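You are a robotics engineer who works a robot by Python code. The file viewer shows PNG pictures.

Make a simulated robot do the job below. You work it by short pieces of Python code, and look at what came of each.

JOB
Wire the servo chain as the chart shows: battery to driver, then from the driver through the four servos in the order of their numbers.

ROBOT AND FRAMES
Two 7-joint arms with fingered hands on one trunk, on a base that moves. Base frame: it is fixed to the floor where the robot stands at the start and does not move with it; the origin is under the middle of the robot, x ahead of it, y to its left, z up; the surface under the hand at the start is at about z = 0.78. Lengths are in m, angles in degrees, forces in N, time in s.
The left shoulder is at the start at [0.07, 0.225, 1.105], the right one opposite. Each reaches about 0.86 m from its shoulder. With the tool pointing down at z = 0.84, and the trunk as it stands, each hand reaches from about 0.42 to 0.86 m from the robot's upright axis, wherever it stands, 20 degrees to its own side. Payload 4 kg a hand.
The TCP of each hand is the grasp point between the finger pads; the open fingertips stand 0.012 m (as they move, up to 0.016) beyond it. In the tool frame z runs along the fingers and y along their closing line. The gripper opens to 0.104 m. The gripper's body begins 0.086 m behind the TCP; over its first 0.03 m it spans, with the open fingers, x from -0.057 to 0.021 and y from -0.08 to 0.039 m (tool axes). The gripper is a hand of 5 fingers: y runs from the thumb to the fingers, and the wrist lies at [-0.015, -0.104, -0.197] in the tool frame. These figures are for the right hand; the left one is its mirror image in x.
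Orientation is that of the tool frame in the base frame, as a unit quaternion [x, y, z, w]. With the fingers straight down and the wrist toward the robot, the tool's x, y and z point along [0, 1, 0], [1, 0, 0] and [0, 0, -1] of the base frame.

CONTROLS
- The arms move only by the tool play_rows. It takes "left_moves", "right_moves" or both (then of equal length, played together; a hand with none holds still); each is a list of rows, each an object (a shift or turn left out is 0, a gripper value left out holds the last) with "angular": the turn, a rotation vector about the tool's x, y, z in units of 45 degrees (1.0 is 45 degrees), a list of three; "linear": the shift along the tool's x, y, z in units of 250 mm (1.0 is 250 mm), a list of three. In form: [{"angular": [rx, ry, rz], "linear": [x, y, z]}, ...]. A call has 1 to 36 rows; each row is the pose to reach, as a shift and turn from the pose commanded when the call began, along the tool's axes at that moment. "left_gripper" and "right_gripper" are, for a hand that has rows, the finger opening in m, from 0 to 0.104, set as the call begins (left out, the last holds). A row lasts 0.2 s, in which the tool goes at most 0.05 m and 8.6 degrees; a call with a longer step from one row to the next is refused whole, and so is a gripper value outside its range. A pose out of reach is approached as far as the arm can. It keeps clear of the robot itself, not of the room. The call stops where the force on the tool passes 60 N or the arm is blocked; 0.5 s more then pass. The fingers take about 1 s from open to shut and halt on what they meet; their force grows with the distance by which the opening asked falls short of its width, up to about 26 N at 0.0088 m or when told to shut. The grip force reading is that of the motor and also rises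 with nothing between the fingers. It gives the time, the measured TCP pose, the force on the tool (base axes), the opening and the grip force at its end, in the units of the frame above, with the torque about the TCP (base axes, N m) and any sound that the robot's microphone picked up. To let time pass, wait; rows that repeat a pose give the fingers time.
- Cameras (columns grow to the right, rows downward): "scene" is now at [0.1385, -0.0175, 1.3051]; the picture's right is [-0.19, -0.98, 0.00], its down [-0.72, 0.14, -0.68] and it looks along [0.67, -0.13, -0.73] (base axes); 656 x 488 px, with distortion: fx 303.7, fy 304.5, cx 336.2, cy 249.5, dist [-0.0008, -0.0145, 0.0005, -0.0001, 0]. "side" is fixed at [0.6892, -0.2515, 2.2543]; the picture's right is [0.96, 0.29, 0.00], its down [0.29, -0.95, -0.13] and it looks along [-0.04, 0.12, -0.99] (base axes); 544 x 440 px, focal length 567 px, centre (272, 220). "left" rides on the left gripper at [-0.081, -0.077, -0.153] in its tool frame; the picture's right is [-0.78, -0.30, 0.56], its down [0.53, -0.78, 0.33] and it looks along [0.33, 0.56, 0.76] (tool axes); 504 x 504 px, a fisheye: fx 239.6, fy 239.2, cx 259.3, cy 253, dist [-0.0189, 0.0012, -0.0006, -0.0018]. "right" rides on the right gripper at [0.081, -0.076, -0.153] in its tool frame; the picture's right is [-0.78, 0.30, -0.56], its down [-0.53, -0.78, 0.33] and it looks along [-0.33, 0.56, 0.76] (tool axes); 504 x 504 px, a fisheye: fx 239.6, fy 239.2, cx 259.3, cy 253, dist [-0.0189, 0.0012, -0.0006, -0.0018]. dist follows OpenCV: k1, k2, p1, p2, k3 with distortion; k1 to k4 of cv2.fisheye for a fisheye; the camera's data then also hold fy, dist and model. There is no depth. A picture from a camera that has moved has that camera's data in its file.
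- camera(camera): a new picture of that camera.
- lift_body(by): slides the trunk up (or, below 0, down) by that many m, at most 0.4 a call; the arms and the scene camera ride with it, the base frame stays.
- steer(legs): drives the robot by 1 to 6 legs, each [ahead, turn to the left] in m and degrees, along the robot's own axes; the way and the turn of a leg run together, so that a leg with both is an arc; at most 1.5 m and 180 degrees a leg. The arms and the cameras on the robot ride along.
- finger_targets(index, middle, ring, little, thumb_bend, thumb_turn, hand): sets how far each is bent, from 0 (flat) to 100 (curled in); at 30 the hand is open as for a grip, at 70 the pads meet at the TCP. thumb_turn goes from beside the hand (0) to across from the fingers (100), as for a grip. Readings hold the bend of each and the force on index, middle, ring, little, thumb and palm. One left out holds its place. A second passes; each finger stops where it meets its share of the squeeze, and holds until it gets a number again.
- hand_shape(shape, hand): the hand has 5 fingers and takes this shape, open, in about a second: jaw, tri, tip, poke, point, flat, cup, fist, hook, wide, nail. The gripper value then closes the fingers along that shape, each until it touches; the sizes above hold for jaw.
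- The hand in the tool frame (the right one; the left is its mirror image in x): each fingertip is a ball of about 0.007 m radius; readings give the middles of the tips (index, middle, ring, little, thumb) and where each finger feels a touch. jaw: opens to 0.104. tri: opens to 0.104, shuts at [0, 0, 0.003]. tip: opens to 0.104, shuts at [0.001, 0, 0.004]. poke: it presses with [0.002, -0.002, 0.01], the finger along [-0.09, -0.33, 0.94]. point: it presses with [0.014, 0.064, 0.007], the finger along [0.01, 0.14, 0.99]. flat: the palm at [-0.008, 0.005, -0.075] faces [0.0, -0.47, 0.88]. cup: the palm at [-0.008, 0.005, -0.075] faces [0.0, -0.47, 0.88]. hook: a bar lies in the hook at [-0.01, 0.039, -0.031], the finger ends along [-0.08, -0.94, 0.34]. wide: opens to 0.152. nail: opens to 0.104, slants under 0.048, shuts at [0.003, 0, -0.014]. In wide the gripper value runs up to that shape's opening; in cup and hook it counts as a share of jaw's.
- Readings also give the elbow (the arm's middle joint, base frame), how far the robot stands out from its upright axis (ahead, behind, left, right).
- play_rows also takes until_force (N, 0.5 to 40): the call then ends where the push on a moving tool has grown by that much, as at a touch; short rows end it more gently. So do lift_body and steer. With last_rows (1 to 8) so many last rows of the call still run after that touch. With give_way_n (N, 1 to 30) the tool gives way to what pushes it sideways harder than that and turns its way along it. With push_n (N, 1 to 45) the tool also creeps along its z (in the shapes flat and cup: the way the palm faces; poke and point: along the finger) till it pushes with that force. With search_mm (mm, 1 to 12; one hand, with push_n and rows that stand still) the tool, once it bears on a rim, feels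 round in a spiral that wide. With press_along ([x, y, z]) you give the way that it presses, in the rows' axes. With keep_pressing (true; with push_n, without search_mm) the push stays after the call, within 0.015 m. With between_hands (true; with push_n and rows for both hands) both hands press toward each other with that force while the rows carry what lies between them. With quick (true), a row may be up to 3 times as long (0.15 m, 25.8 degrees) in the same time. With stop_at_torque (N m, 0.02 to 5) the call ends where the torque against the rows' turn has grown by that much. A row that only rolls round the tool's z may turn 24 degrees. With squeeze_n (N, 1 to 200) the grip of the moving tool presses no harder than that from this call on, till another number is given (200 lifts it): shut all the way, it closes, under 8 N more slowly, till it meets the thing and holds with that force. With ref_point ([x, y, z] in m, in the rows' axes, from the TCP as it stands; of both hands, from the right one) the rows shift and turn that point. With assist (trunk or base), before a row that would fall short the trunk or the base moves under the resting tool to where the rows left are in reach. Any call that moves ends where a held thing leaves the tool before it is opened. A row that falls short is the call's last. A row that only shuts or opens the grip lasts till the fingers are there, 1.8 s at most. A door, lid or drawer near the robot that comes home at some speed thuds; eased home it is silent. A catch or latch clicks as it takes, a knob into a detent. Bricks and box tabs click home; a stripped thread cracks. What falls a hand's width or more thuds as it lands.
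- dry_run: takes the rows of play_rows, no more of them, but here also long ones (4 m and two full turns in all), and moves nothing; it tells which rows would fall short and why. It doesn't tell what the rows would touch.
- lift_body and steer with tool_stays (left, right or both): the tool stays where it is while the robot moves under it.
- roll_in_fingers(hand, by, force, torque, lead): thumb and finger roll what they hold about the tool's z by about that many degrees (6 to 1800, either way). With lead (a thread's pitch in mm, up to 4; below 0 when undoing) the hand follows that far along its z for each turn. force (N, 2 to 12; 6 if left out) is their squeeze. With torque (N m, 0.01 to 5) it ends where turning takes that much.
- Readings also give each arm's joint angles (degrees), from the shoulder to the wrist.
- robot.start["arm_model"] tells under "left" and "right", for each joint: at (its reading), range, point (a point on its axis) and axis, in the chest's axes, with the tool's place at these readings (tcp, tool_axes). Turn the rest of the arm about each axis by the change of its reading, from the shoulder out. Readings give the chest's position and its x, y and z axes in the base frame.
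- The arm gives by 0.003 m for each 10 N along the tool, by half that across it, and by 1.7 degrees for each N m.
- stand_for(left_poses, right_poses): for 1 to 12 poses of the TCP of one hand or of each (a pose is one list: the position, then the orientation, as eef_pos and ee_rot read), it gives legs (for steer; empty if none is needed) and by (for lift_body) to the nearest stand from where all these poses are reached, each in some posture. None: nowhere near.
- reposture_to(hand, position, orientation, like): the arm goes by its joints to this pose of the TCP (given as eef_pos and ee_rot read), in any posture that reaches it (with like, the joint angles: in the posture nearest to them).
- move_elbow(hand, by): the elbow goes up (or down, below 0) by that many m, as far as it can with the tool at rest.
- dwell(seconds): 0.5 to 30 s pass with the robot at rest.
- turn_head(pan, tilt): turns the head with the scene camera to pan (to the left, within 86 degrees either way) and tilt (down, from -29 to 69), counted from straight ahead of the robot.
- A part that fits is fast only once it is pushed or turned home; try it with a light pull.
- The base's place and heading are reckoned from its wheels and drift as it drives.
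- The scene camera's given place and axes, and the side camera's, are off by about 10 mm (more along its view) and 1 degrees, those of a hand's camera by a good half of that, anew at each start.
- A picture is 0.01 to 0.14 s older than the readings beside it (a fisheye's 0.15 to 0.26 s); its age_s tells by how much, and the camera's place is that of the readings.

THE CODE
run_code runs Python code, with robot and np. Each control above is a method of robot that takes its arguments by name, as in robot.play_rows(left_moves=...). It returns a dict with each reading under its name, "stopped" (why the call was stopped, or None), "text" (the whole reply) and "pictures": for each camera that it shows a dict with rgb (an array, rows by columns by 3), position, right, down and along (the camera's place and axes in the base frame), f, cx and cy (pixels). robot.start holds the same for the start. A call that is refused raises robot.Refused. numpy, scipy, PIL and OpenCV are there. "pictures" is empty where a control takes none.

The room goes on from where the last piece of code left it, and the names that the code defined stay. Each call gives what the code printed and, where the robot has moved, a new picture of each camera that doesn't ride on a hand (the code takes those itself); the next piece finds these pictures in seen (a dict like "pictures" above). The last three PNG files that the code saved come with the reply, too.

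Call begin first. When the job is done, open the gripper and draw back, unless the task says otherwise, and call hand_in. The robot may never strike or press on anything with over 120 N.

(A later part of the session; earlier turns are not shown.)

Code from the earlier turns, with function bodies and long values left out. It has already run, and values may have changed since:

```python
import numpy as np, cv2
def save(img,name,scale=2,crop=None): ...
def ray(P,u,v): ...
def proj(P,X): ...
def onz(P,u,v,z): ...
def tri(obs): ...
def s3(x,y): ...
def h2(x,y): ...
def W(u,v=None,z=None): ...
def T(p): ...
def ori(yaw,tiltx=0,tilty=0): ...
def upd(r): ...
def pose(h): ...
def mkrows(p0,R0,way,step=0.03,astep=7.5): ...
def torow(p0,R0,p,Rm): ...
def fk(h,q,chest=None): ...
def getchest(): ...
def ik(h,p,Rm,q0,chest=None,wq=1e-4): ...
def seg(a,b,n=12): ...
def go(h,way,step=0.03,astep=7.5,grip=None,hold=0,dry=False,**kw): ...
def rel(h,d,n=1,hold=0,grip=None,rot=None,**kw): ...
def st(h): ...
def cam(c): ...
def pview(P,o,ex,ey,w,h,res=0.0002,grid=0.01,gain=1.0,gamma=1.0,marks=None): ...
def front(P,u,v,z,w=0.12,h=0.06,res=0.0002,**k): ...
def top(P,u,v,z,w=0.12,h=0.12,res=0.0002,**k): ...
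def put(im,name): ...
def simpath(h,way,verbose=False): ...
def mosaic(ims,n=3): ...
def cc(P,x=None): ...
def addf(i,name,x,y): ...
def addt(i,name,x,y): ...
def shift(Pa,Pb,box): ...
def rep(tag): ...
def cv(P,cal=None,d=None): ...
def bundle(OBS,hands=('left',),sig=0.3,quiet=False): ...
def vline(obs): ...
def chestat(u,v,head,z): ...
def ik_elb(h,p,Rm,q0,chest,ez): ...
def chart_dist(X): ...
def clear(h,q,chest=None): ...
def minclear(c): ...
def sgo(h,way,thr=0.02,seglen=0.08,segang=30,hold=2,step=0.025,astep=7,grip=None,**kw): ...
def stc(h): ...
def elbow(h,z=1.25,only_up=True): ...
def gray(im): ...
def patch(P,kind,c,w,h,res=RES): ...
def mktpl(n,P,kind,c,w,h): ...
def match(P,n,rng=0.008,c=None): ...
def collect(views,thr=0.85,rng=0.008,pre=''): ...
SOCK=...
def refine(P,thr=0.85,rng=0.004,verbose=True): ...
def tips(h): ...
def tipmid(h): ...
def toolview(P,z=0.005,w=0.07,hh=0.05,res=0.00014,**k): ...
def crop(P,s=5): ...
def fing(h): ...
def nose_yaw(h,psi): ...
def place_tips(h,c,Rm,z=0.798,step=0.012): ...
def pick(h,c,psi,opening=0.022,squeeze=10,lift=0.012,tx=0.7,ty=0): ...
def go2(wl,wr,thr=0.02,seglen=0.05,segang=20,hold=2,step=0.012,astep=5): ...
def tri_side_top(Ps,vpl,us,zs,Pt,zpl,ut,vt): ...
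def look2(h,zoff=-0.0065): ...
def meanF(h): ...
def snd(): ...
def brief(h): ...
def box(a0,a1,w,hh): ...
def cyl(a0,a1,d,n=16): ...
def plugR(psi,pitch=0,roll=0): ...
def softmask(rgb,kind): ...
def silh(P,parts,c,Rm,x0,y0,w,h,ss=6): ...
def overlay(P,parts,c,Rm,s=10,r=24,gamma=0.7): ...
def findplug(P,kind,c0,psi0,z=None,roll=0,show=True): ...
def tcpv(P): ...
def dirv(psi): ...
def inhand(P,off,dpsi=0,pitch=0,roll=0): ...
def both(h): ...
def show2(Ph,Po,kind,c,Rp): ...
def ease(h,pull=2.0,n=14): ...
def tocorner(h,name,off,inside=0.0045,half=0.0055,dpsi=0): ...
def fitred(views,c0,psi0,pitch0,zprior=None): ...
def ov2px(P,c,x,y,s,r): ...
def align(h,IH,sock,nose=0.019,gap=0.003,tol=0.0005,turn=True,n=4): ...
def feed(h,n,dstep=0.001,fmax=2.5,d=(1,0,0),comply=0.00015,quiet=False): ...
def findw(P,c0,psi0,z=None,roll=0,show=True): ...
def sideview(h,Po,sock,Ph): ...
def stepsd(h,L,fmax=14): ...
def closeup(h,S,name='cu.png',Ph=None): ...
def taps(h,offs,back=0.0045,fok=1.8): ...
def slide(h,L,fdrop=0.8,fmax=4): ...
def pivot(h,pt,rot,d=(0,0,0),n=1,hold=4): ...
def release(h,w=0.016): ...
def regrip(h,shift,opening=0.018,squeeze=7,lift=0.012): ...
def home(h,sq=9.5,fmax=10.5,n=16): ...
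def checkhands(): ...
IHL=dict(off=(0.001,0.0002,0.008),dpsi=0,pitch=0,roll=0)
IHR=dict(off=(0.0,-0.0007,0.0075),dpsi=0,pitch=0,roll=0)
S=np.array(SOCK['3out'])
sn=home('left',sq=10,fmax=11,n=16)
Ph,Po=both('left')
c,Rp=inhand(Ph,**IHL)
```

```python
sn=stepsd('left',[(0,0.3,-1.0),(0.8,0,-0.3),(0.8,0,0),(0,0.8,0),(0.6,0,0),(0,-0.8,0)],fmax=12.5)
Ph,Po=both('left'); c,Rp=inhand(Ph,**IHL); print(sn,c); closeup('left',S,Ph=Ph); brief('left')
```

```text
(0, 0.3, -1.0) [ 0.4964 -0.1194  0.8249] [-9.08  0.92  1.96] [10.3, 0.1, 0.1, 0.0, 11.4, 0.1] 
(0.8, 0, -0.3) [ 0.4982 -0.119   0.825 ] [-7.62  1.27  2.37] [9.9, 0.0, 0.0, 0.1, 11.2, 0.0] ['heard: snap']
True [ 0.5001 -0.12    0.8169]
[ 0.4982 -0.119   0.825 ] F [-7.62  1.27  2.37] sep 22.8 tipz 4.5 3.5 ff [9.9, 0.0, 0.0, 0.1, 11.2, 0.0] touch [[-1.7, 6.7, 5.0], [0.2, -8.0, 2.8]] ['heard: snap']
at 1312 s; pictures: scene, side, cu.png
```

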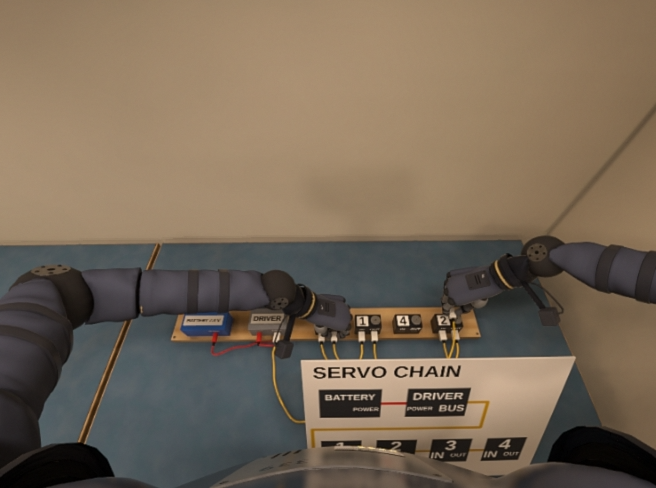

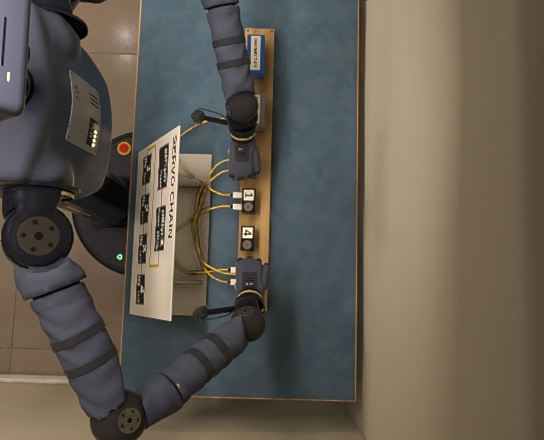

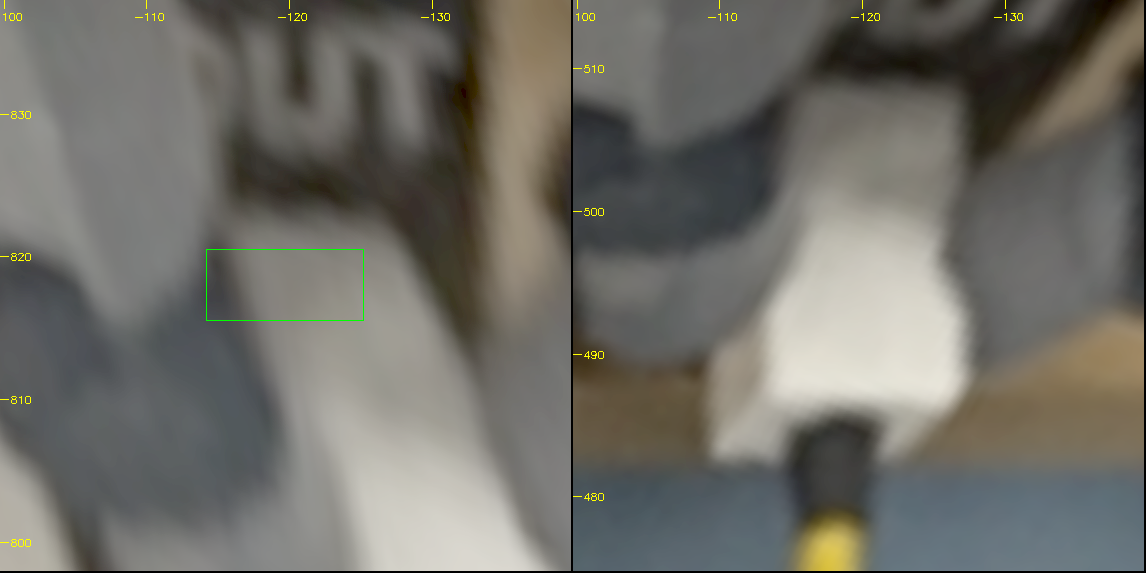

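```python
ease('left')
ok=False
if abs(meanF('left')[0])<1.5: ok=release('left',0.0125)
Ph=refine(cam('left'),verbose=False); put(top(Ph,0.495,-0.105,0.8225,0.08,0.05,0.00012,gamma=0.7),'b.png'); st('left')
S=np.array(SOCK['4in']); print(S)
if ok:
    ok=sgo('right',[(W(0.515,-0.35,0.872),ori(90,0,0)),(W(0.515,-0.2798,0.864),ori(90,0,0))],thr=0.012,step=0.008); print(ok); brief('right')
    ok=sgo('left',(W(0.535,-0.16,0.875),ori(-90,-10,0)),thr=0.012,step=0.015); print(ok)
    ok=sgo('right',(W(0.491,-0.2798,0.855),ori(90,0,0)),thr=0.008,step=0.006); print(ok); st('right'); brief('right')
    Ph,Po=both('right'); c,Rp=inhand(Ph,**IHR); print(c); show2(Ph,Po,'whitefull',c,Rp)
    put(mosaic([Ph['rgb'],Po['rgb']],2),'a.png')
```

```text
[ 0.4986 -0.1177  0.8253] F [ 3.4   0.57 -0.71] sep 23.2 tipz 5.5 3.6 ff [9.9, 0.0, 0.0, 0.0, 10.1, 0.1] touch [[-1.9, 8.2, 5.1], [0.1, -5.4, 2.5]] 
[ 0.4992 -0.1172  0.8255] F [ 0.61  0.39 -0.14] sep 22.3 tipz 5.5 1.7 ff [9.9, 0.1, 0.0, 0.1, 10.2, 0.0] touch [[-1.6, 8.2, 5.5], [-1.3, -5.9, 3.1]] 
[ 0.4994 -0.1173  0.8257] F [-0.17 -0.5   0.33] sep 29.1 tipz 6.1 2.5 ff [0.2, 0.0, 0.0, 0.0, 1.0, 0.0] touch [None, [-1.0, -20.2, 2.5]] 
[ 0.4977 -0.1188  0.8374] F [0.09 0.05 0.14] sep 27.3 tipz 4.4 3.0 ff [0.0, 0.0, 0.0, 0.0, 0.0, 0.0] touch [None, None] 
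[ 0.5243 -0.1193  0.8678] F [ 0.23 -0.08  0.09] sep 27.3 tipz 4.4 3.0 ff [0.0, 0.0, 0.1, 0.0, 0.1, 0.0] touch [None, None] 
left t 1322.4 uvz [ 0.5243 -0.1193  0.8678] yaw -90.0 zax [ 0.002  0.002 -1.   ] F [-0.1  0.   0.2] w 0.0097 gf 0.1 q [61.0, 31.0, -100.0, 101.0, 74.0, -36.0, -23.0] elb [0.453 0.264 1.171]
[ 0.5088 -0.2798  0.818 ]
True
[ 0.5134 -0.2801  0.8641] F [-0.4  -0.   -0.13] sep 25.4 tipz 5.6 2.2 ff [7.1, 0.0, 0.0, 0.0, 7.1, 0.0] touch [[0.2, 7.5, 4.5], [-0.3, -5.9, 3.7]] 
True
True
right t 1328.8 uvz [ 0.4917 -0.279   0.8541] yaw 89.9 zax [-0.002  0.    -1.   ] F [ 0.4 -0.2 -1.5] w 0.0085 gf 6.7 q [67.0, 56.0, -114.0, 110.0, 93.0, -26.0, -50.0] elb [ 0.388 -0.611  1.231]
[ 0.4917 -0.279   0.8541] F [-0.03 -0.24 -0.14] sep 25.4 tipz 5.6 2.2 ff [7.1, 0.0, 0.0, 0.1, 7.1, 0.1] touch [[0.2, 7.4, 4.0], [0.2, -6.1, 3.2]] 
[ 0.4916 -0.2801  0.8467]
at 1329 s; pictures: scene, side, b.png, fit.png, a.png
```

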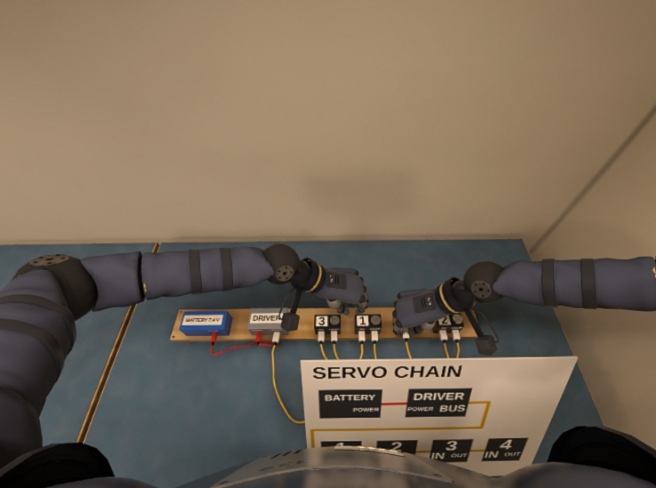

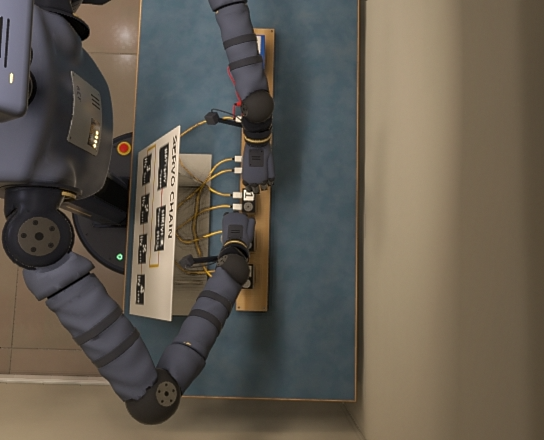

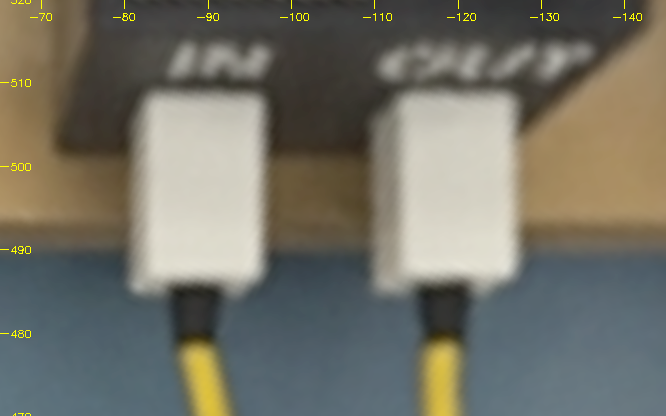

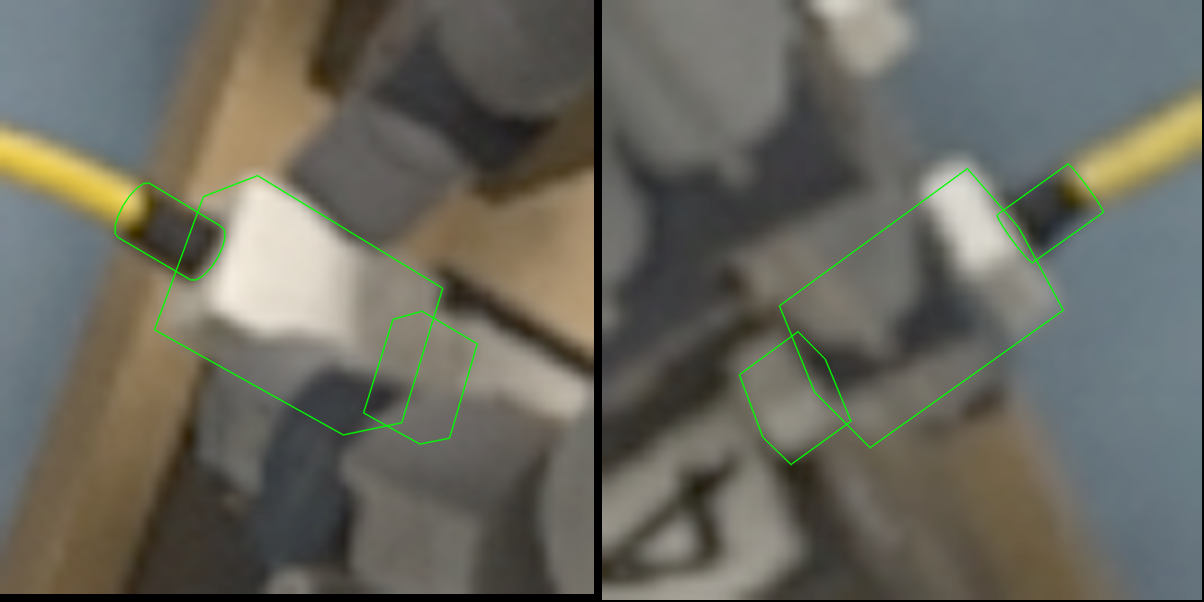

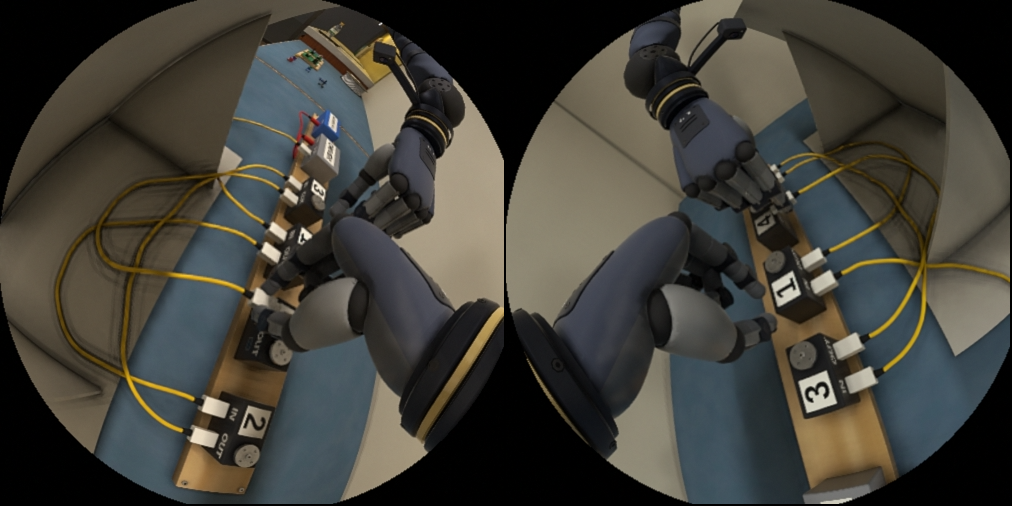

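```python
IHR=dict(off=(0.0,-0.0007,0.007),dpsi=1,pitch=0,roll=0)
r=rel('right',[-0.006,0,-0.007],n=3,hold=1,until_force=3); brief('right')
r=rel('right',[0,0,-0.022],n=6,hold=3,until_force=2.5); brief('right')
P=align('right',IHR,S,nose=0.018,gap=0.003)
Ph,Po=both('right'); c,Rp=inhand(Ph,**IHR); print(c); show2(Ph,Po,'whitefull',c,Rp); closeup('right',S,Ph=Ph); brief('right')
```

```text
[ 0.4874 -0.2801  0.8494] F None sep 25.4 tipz 5.6 2.2 ff [7.0, 0.1, 0.1, 0.0, 7.1, 0.0] touch [[-0.5, 7.3, 3.9], [0.1, -5.5, 3.0]] 
[ 0.4866 -0.2791  0.8261] F [-0.39  0.02 -0.33] sep 25.4 tipz 5.6 2.2 ff [6.9, 0.1, 0.0, 0.0, 7.1, 0.1] touch [[0.2, 7.0, 4.5], [-0.5, -5.8, 2.8]] 
nose [ 0.506  -0.2804  0.818 ] err [-0.2  0.6 -0. ] turn [-0.  0. -0.]
[ 0.4879 -0.2805  0.818 ]
[ 0.4872 -0.2796  0.8261] F [ 0.38 -0.19 -0.01] sep 25.4 tipz 5.6 2.2 ff [7.0, 0.0, 0.0, 0.0, 7.1, 0.0] touch [[0.5, 6.5, 4.1], [0.1, -6.5, 3.4]]
at 1336 s; pictures: scene, side, fit.png, cu.png
```

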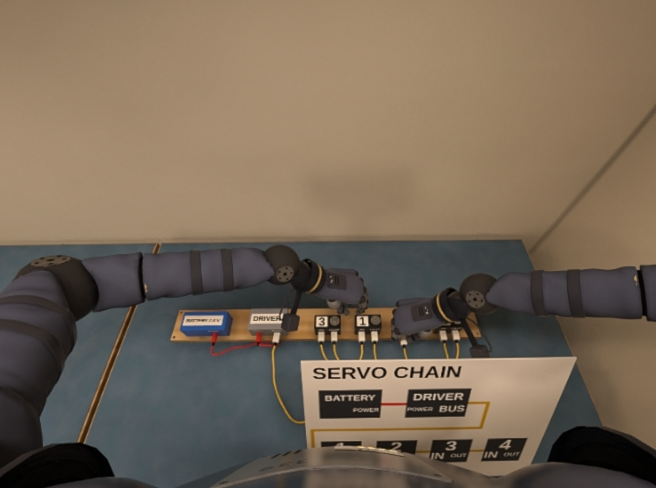

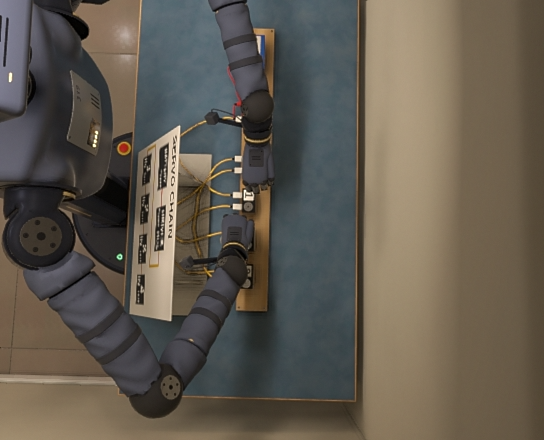

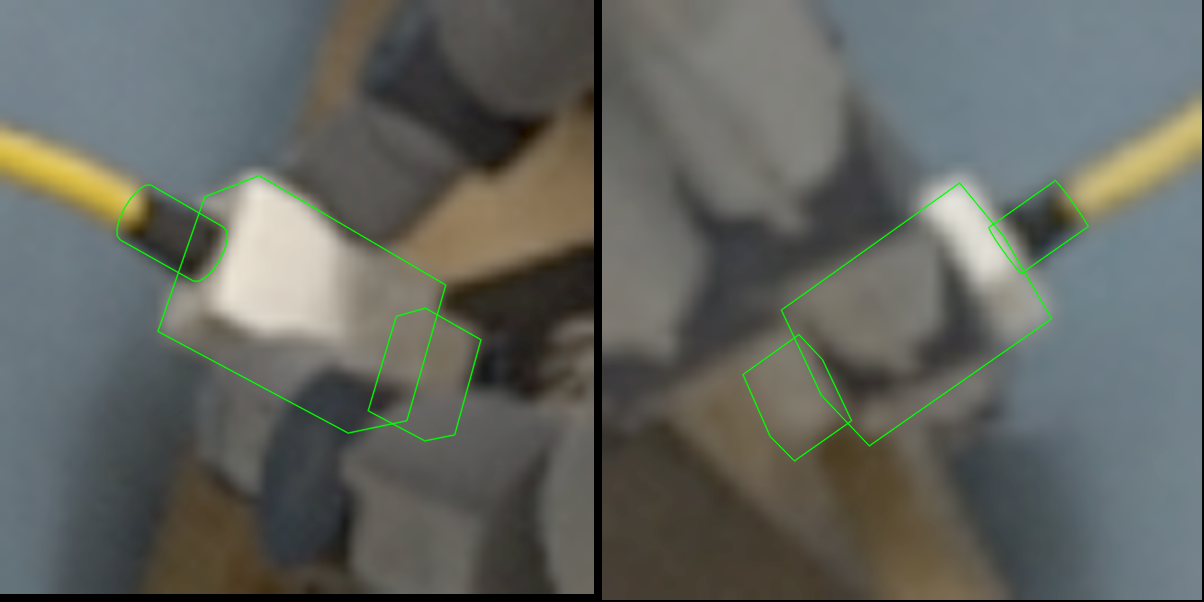

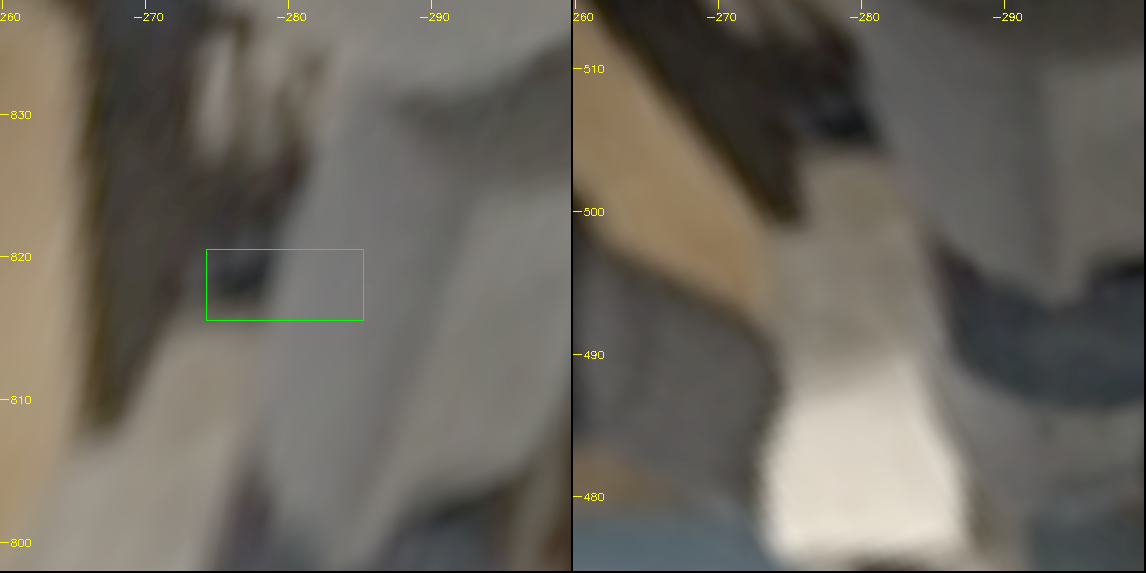

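```python
sn=stepsd('right',[(1,0.4,0)]+[(1,0,0)]*9,fmax=1.8)
Ph=closeup('right',S,'cu0.png'); c,Rp=inhand(Ph,**IHR); print(c,c+0.018*Rp[:,0])
sn=stepsd('right',[(0.5,0,0.5),(0,0.8,0),(0.5,0,-0.6),(0,-0.8,0),(0.5,-0.8,0),(0,0,-0.5),(0.5,0.8,0),(0.5,0,0.2)],fmax=4.8)
Ph,Po=both('right'); c,Rp=inhand(Ph,**IHR); print(c,c+0.018*Rp[:,0]); closeup('right',S,Ph=Ph); brief('right'); put(sideview('right',Po,S,Ph),'sv.png')
```

```text
(1, 0.4, 0) [ 0.4893 -0.2792  0.8254] [-0.15 -0.38 -0.03] [7.0, 0.0, 0.0, 0.1, 7.1, 0.1] 
(1, 0, 0) [ 0.4901 -0.2788  0.8256] [-0.01  0.03 -0.01] [7.0, 0.0, 0.0, 0.1, 7.1, 0.1] 
(1, 0, 0) [ 0.4911 -0.2774  0.825 ] [-0.63 -0.16 -0.52] [6.8, 0.0, 0.0, 0.0, 7.1, 0.0] 
(1, 0, 0) [ 0.4915 -0.2778  0.8269] [-1.03 -0.07  0.1 ] [7.1, 0.0, 0.1, 0.0, 7.0, 0.1] 
(1, 0, 0) [ 0.4927 -0.2781  0.8269] [-1.36  0.62 -0.43] [7.6, 0.0, 0.0, 0.0, 6.8, 0.1] 
(1, 0, 0) [ 0.4932 -0.278   0.8267] [-2.09  0.74 -0.17] [7.5, 0.0, 0.0, 0.0, 7.0, 0.0] 
[ 0.4918 -0.2794  0.8194] [ 0.5098 -0.2793  0.8194]
(0.5, 0, 0.5) [ 0.4917 -0.2786  0.8258] [-2.32  0.55 -0.27] [7.4, 0.0, 0.1, 0.0, 6.9, 0.1] 
(0, 0.8, 0) [ 0.4929 -0.278   0.8271] [-2.57 -0.63  0.53] [6.5, 0.1, 0.0, 0.1, 7.0, 0.0] 
(0.5, 0, -0.6) [ 0.4931 -0.2781  0.8271] [-2.9  -0.34  0.39] [6.6, 0.1, 0.0, 0.0, 7.0, 0.0] 
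(0, -0.8, 0) [ 0.4931 -0.2781  0.8271] [-2.88 -0.19  0.24] [6.7, 0.0, 0.0, 0.0, 6.9, 0.2] 
(0.5, -0.8, 0) [ 0.4928 -0.2785  0.8264] [-3.24  0.17  0.24] [7.3, 0.0, 0.1, 0.0, 6.9, 0.1] 
(0, 0, -0.5) [ 0.4929 -0.2788  0.8259] [-3.59  0.24  0.42] [7.3, 0.0, 0.1, 0.1, 7.0, 0.1] 
(0.5, 0.8, 0) [ 0.4941 -0.2783  0.8253] [-3.85 -0.26  0.48] [6.6, 0.1, 0.1, 0.0, 7.3, 0.1] 
(0.5, 0, 0.2) [ 0.4943 -0.2784  0.8254] [-4.44  0.19  0.75] [6.7, 0.1, 0.0, 0.0, 7.2, 0.1] 
[ 0.4936 -0.279   0.8184] [ 0.5116 -0.2789  0.8184]
[ 0.4943 -0.2784  0.8254] F [-4.44  0.19  0.75] sep 25.5 tipz 5.6 2.5 ff [6.7, 0.1, 0.0, 0.0, 7.2, 0.1] touch [[0.9, 6.8, 4.6], [0.8, -6.8, 3.3]]
at 1348 s; pictures: scene, side, cu0.png, cu.png, sv.png
```

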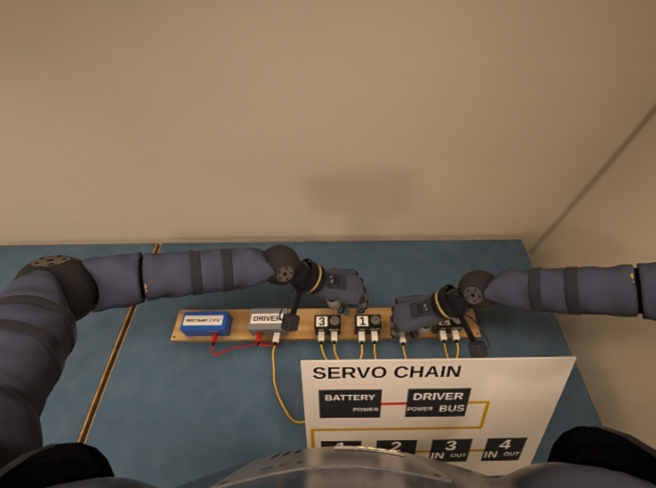

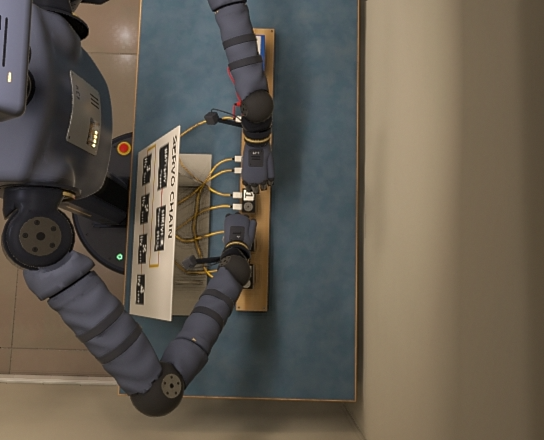

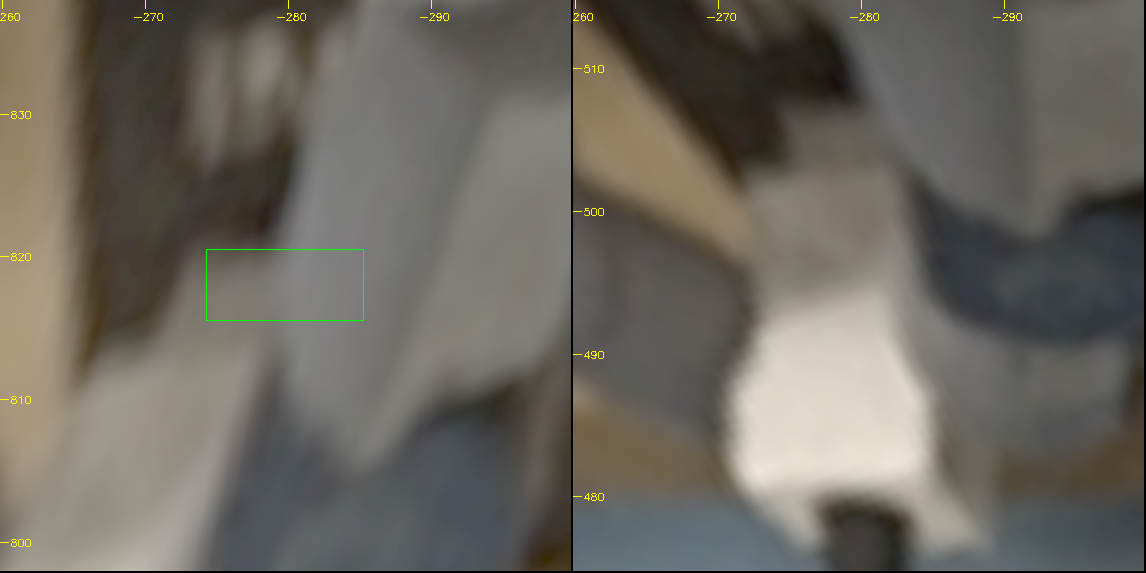

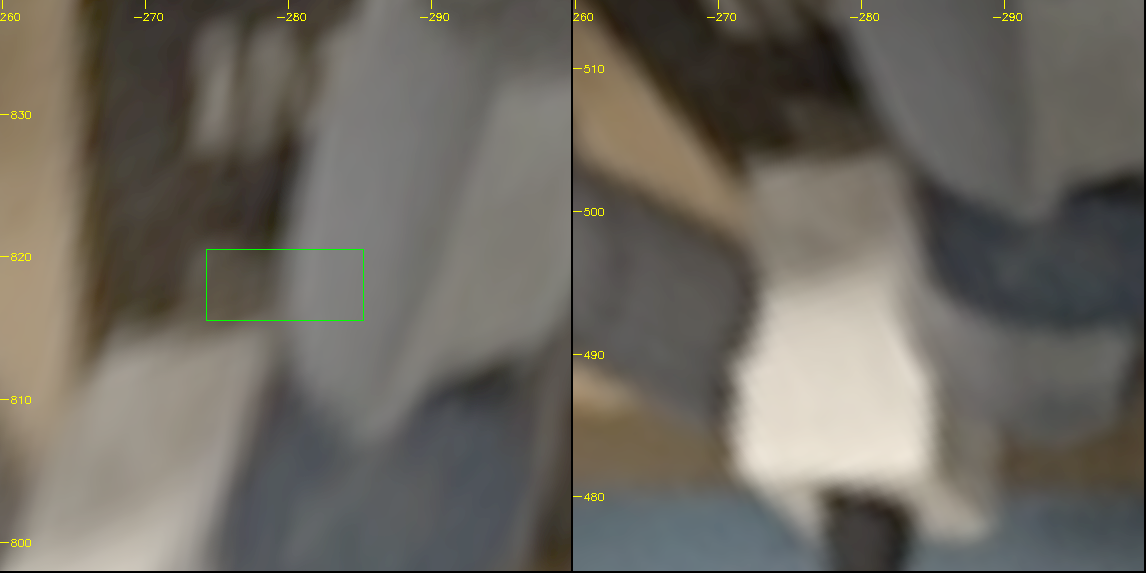

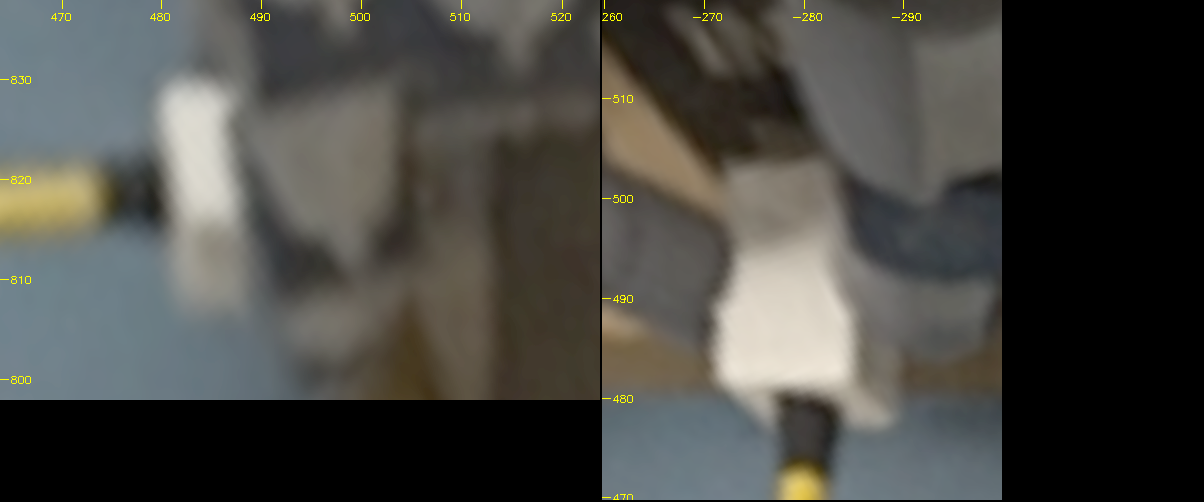

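```python
stepsd('right',[(0,-0.7,-0.3)])
sn=home('right',sq=9.5,fmax=11,n=14)
Ph,Po=both('right'); c,Rp=inhand(Ph,**IHR); print(sn,c); closeup('right',S,Ph=Ph); brief('right'); put(sideview('right',Po,S,Ph),'sv.png')
```

```text
(0, -0.7, -0.3) [ 0.494  -0.2793  0.8241] [-4.82  0.22  0.57] [7.0, 0.1, 0.1, 0.0, 6.9, 0.0] 
[ 0.4942 -0.2793  0.824 ] F [-4.24  0.05  0.52] sep 25.5 tipz 5.6 2.1 ff [9.7, 0.0, 0.0, 0.1, 9.7, 0.0] touch [[1.6, 7.0, 4.1], [0.9, -6.7, 2.9]] 
(0.9, 0, 0) [ 0.4944 -0.2793  0.824 ] [-5.59 -0.31  0.74] [9.9, 0.1, 0.1, 0.1, 9.9, 0.1] 
(0.9, 0, 0) [ 0.4954 -0.2797  0.8253] [-7.08 -0.43  0.58] [9.8, 0.1, 0.0, 0.0, 10.1, 0.0] 
(0.9, 0, 0) [ 0.4956 -0.2795  0.8254] [-7.1  -0.21  1.15] [9.6, 0.0, 0.0, 0.0, 10.1, 0.1] 
(0.9, 0, 0) [ 0.4955 -0.2799  0.8248] [-7.33 -0.26  1.29] [10.6, 0.0, 0.1, 0.1, 9.9, 0.0] 
(0.9, 0, 0) [ 0.496  -0.2795  0.8251] [-6.84  0.17  1.42] [9.9, 0.0, 0.0, 0.1, 10.4, 0.0] 
(0.9, 0, 0) [ 0.4954 -0.2785  0.8255] [-8.21  0.8   1.46] [10.5, 0.0, 0.1, 0.0, 10.2, 0.0] 
(0.9, 0, 0) [ 0.4954 -0.2785  0.8255] [-8.19  0.86  1.28] [10.4, 0.0, 0.1, 0.1, 10.3, 0.0] 
(0.9, 0, 0) [ 0.4969 -0.2787  0.8249] [-9.49  0.5   2.23] [10.7, 0.0, 0.0, 0.0, 10.5, 0.1] 
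(0.9, 0, 0) [ 0.4973 -0.2788  0.8252] [-10.16   0.94   2.2 ] [10.8, 0.0, 0.0, 0.1, 10.2, 0.0] 
(0, -1, 0) [ 0.4972 -0.2788  0.8252] [-10.55   0.87   2.17] [10.4, 0.0, 0.0, 0.0, 9.7, 0.1] 
(0, 1, 0) [ 0.4973 -0.2788  0.8252] [-10.2    0.78   2.09] [10.4, 0.0, 0.1, 0.0, 9.7, 0.0] 
(0, 1, 0) [ 0.4974 -0.2785  0.8252] [-10.43  -0.19   1.93] [9.5, 0.0, 0.0, 0.1, 9.9, 0.0] 
(0, -1, 0) [ 0.4975 -0.2785  0.8253] [-10.46  -0.08   2.23] [9.6, 0.0, 0.0, 0.0, 10.0, 0.0] 
(0, 0, -0.8) [ 0.5001 -0.2787  0.8239] [-9.87 -0.46  3.17] [9.2, 0.1, 0.0, 0.0, 10.2, 0.0] ['heard: snap']
True [ 0.4996 -0.2793  0.8167]
[ 0.5001 -0.2787  0.8239] F [-9.87 -0.46  3.17] sep 23.2 tipz 4.9 2.2 ff [9.2, 0.1, 0.0, 0.0, 10.2, 0.0] touch [[0.8, 6.9, 4.0], [0.9, -7.4, 3.0]] ['heard: snap']
at 1363 s; pictures: scene, side, cu.png, sv.png
```

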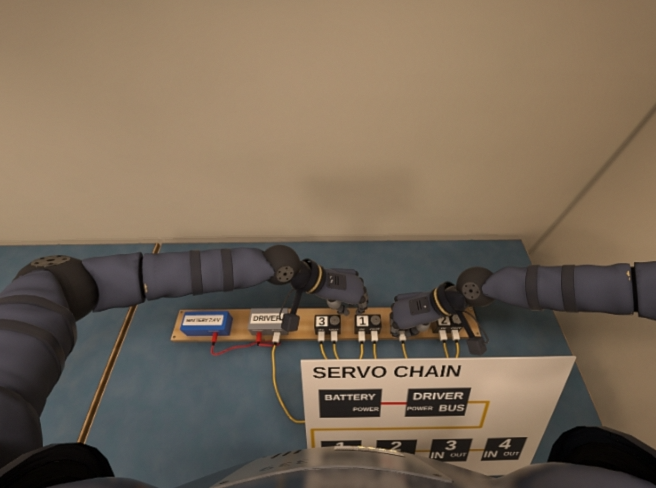

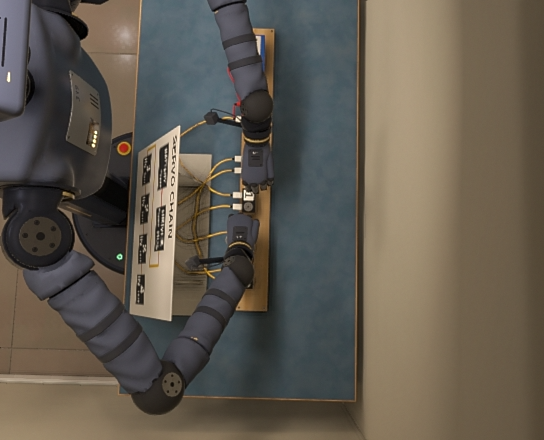

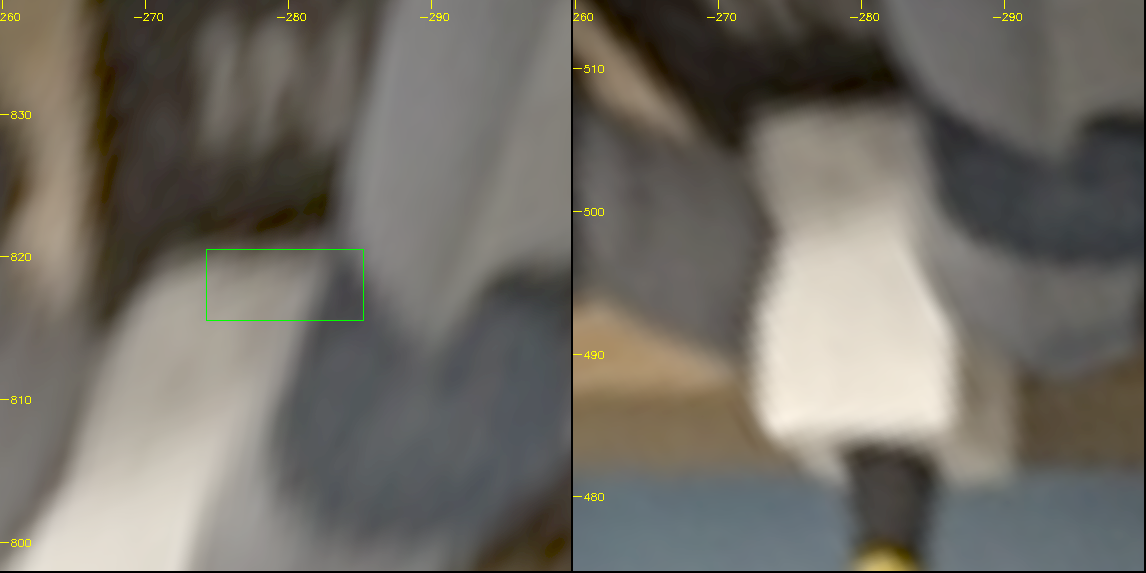

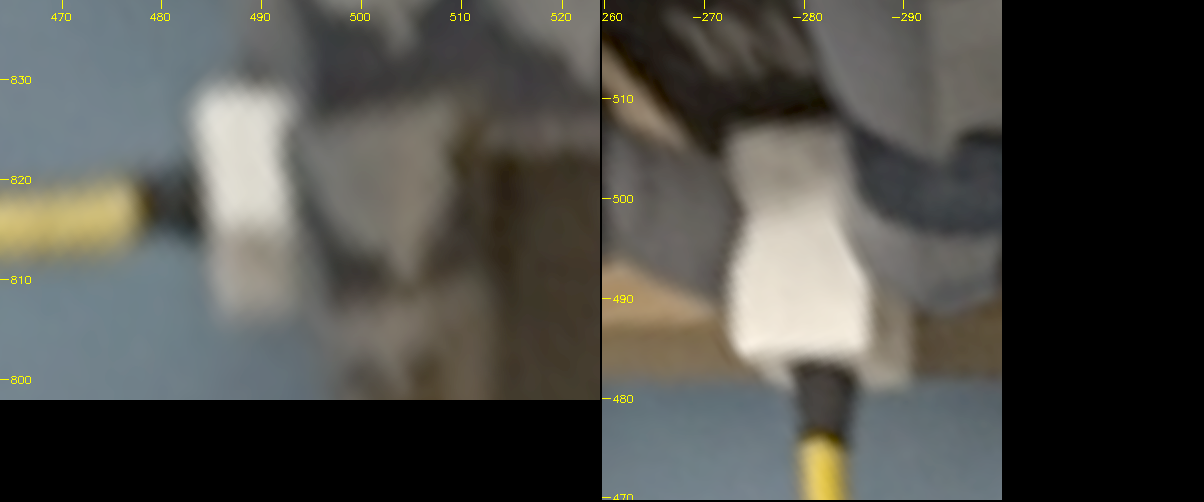

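```python
ease('right')
ok=False
if abs(meanF('right')[0])<1.5: ok=release('right',0.016)
ims=[]
Ph=refine(cam('right'),verbose=False)
ims.append(top(Ph,0.497,-0.295,0.8225,0.08,0.05,0.00016,gamma=0.7)); ims.append(top(Ph,0.497,-0.39,0.8225,0.08,0.05,0.00016,gamma=0.7))
Po=refine(cam('left'),verbose=False)
ims.append(top(Po,0.497,-0.105,0.8225,0.08,0.05,0.00016,gamma=0.7)); ims.append(top(Po,0.497,-0.20,0.8225,0.08,0.05,0.00016,gamma=0.7))
put(mosaic(ims,2),'a.png'); st('right')
```

```text
[ 0.4968 -0.2794  0.825 ] F [ 2.95  0.32 -0.01] sep 24.5 tipz 4.4 1.3 ff [9.5, 0.0, 0.0, 0.0, 9.1, 0.0] touch [[1.9, 6.9, 3.9], [-0.2, -5.5, 3.4]] 
[ 0.4983 -0.2787  0.8248] F [0.48 0.04 0.25] sep 24.2 tipz 4.4 3.1 ff [9.9, 0.1, 0.0, 0.0, 9.6, 0.1] touch [[0.3, 7.1, 4.1], [0.1, -6.3, 2.4]] 
[ 0.4983 -0.2788  0.8249] F [-0.15  0.07  0.28] sep 33.2 tipz 4.3 3.2 ff [0.0, 0.1, 0.0, 0.0, 0.0, 0.0] touch [None, None] 
[ 0.4972 -0.2793  0.8364] F [ 0.03 -0.12 -0.38] sep 33.2 tipz 4.3 3.2 ff [0.0, 0.0, 0.1, 0.0, 0.0, 0.1] touch [None, None] 
[ 0.5258 -0.2794  0.8693] F [-0.66 -0.48  0.3 ] sep 33.2 tipz 4.3 3.2 ff [0.1, 0.1, 0.0, 0.1, 0.0, 0.0] touch [None, None] 
right t 1374.2 uvz [ 0.5258 -0.2794  0.8693] yaw 89.4 zax [ 0.001  0.008 -1.   ] F [0.1 0.4 0.3] w 0.0175 gf 0.1 q [68.0, 55.0, -110.0, 105.0, 101.0, -29.0, -56.0] elb [ 0.397 -0.602  1.234]
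at 1374 s; pictures: scene, side, a.png
```

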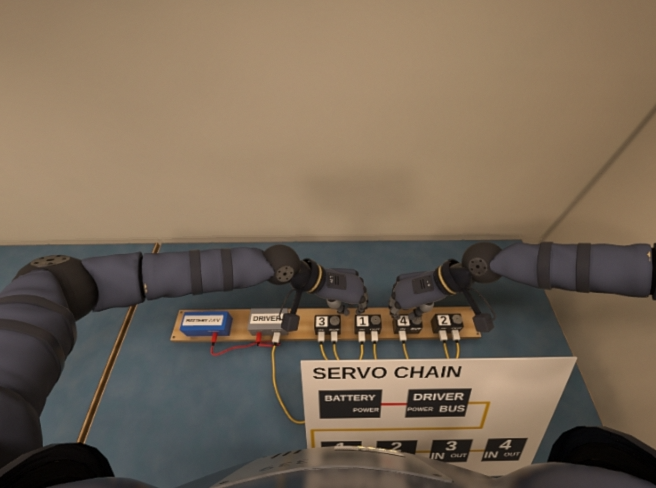

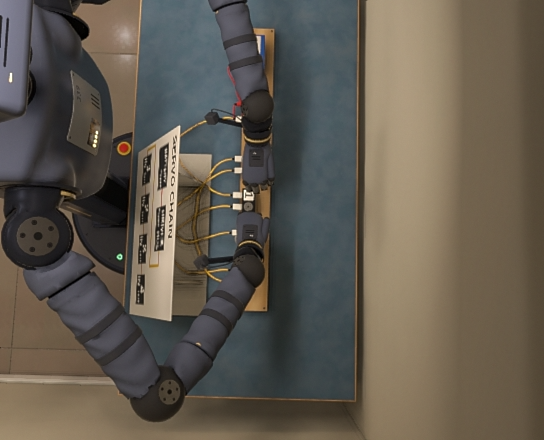

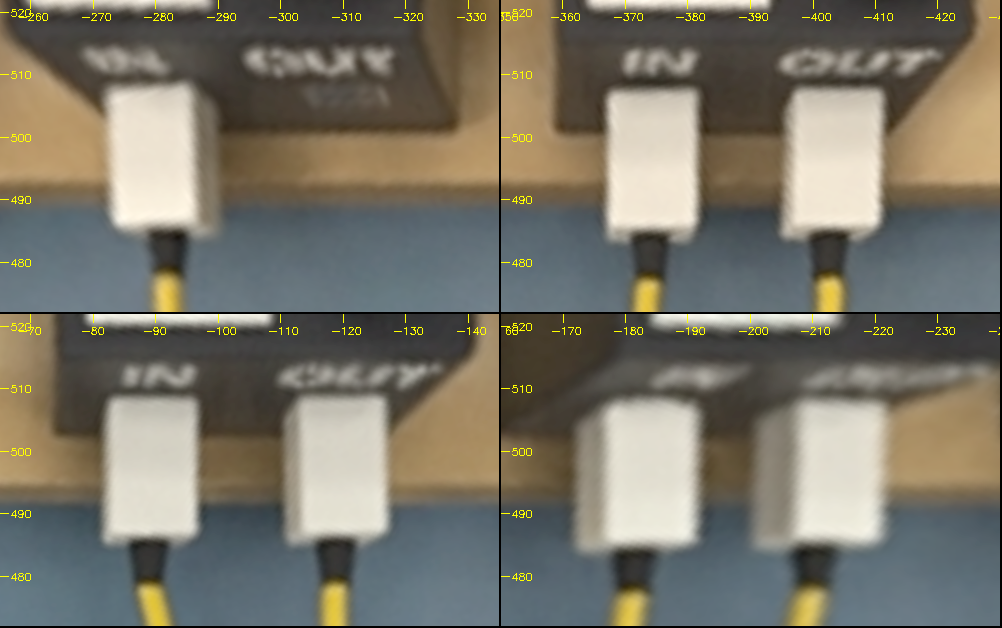

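```python
ok=go2((W(0.545,-0.10,0.90),ori(-90,0,0)),(W(0.55,-0.28,0.93),ori(90,0,0))); print(ok)
ok=sgo('left',(W(0.53,0.0,0.885),ori(-90,0,0)),thr=0.012); print(ok)
P=refine(cam('left'),verbose=False)
a=top(P,0.49,0.10,0.8225,0.26,0.11,0.00025,gamma=0.7); put(a,'a.png')
Pr=cam('right'); save(Pr['rgb'],'b.png',2)
print(robot.start['pictures'].keys())
s=robot.start['pictures']['scene']['rgb']; 
put(mosaic([cv2.resize(s,None,fx=1.5,fy=1.5,interpolation=cv2.INTER_CUBIC),cv2.resize(robot.start['pictures']['side']['rgb'],None,fx=1.5,fy=1.5,interpolation=cv2.INTER_CUBIC)],2),'c.png')
```

```text
True
True
dict_keys(['scene', 'right', 'left', 'side'])
at 1379 s; pictures: scene, side, a.png, b.png, c.png
```

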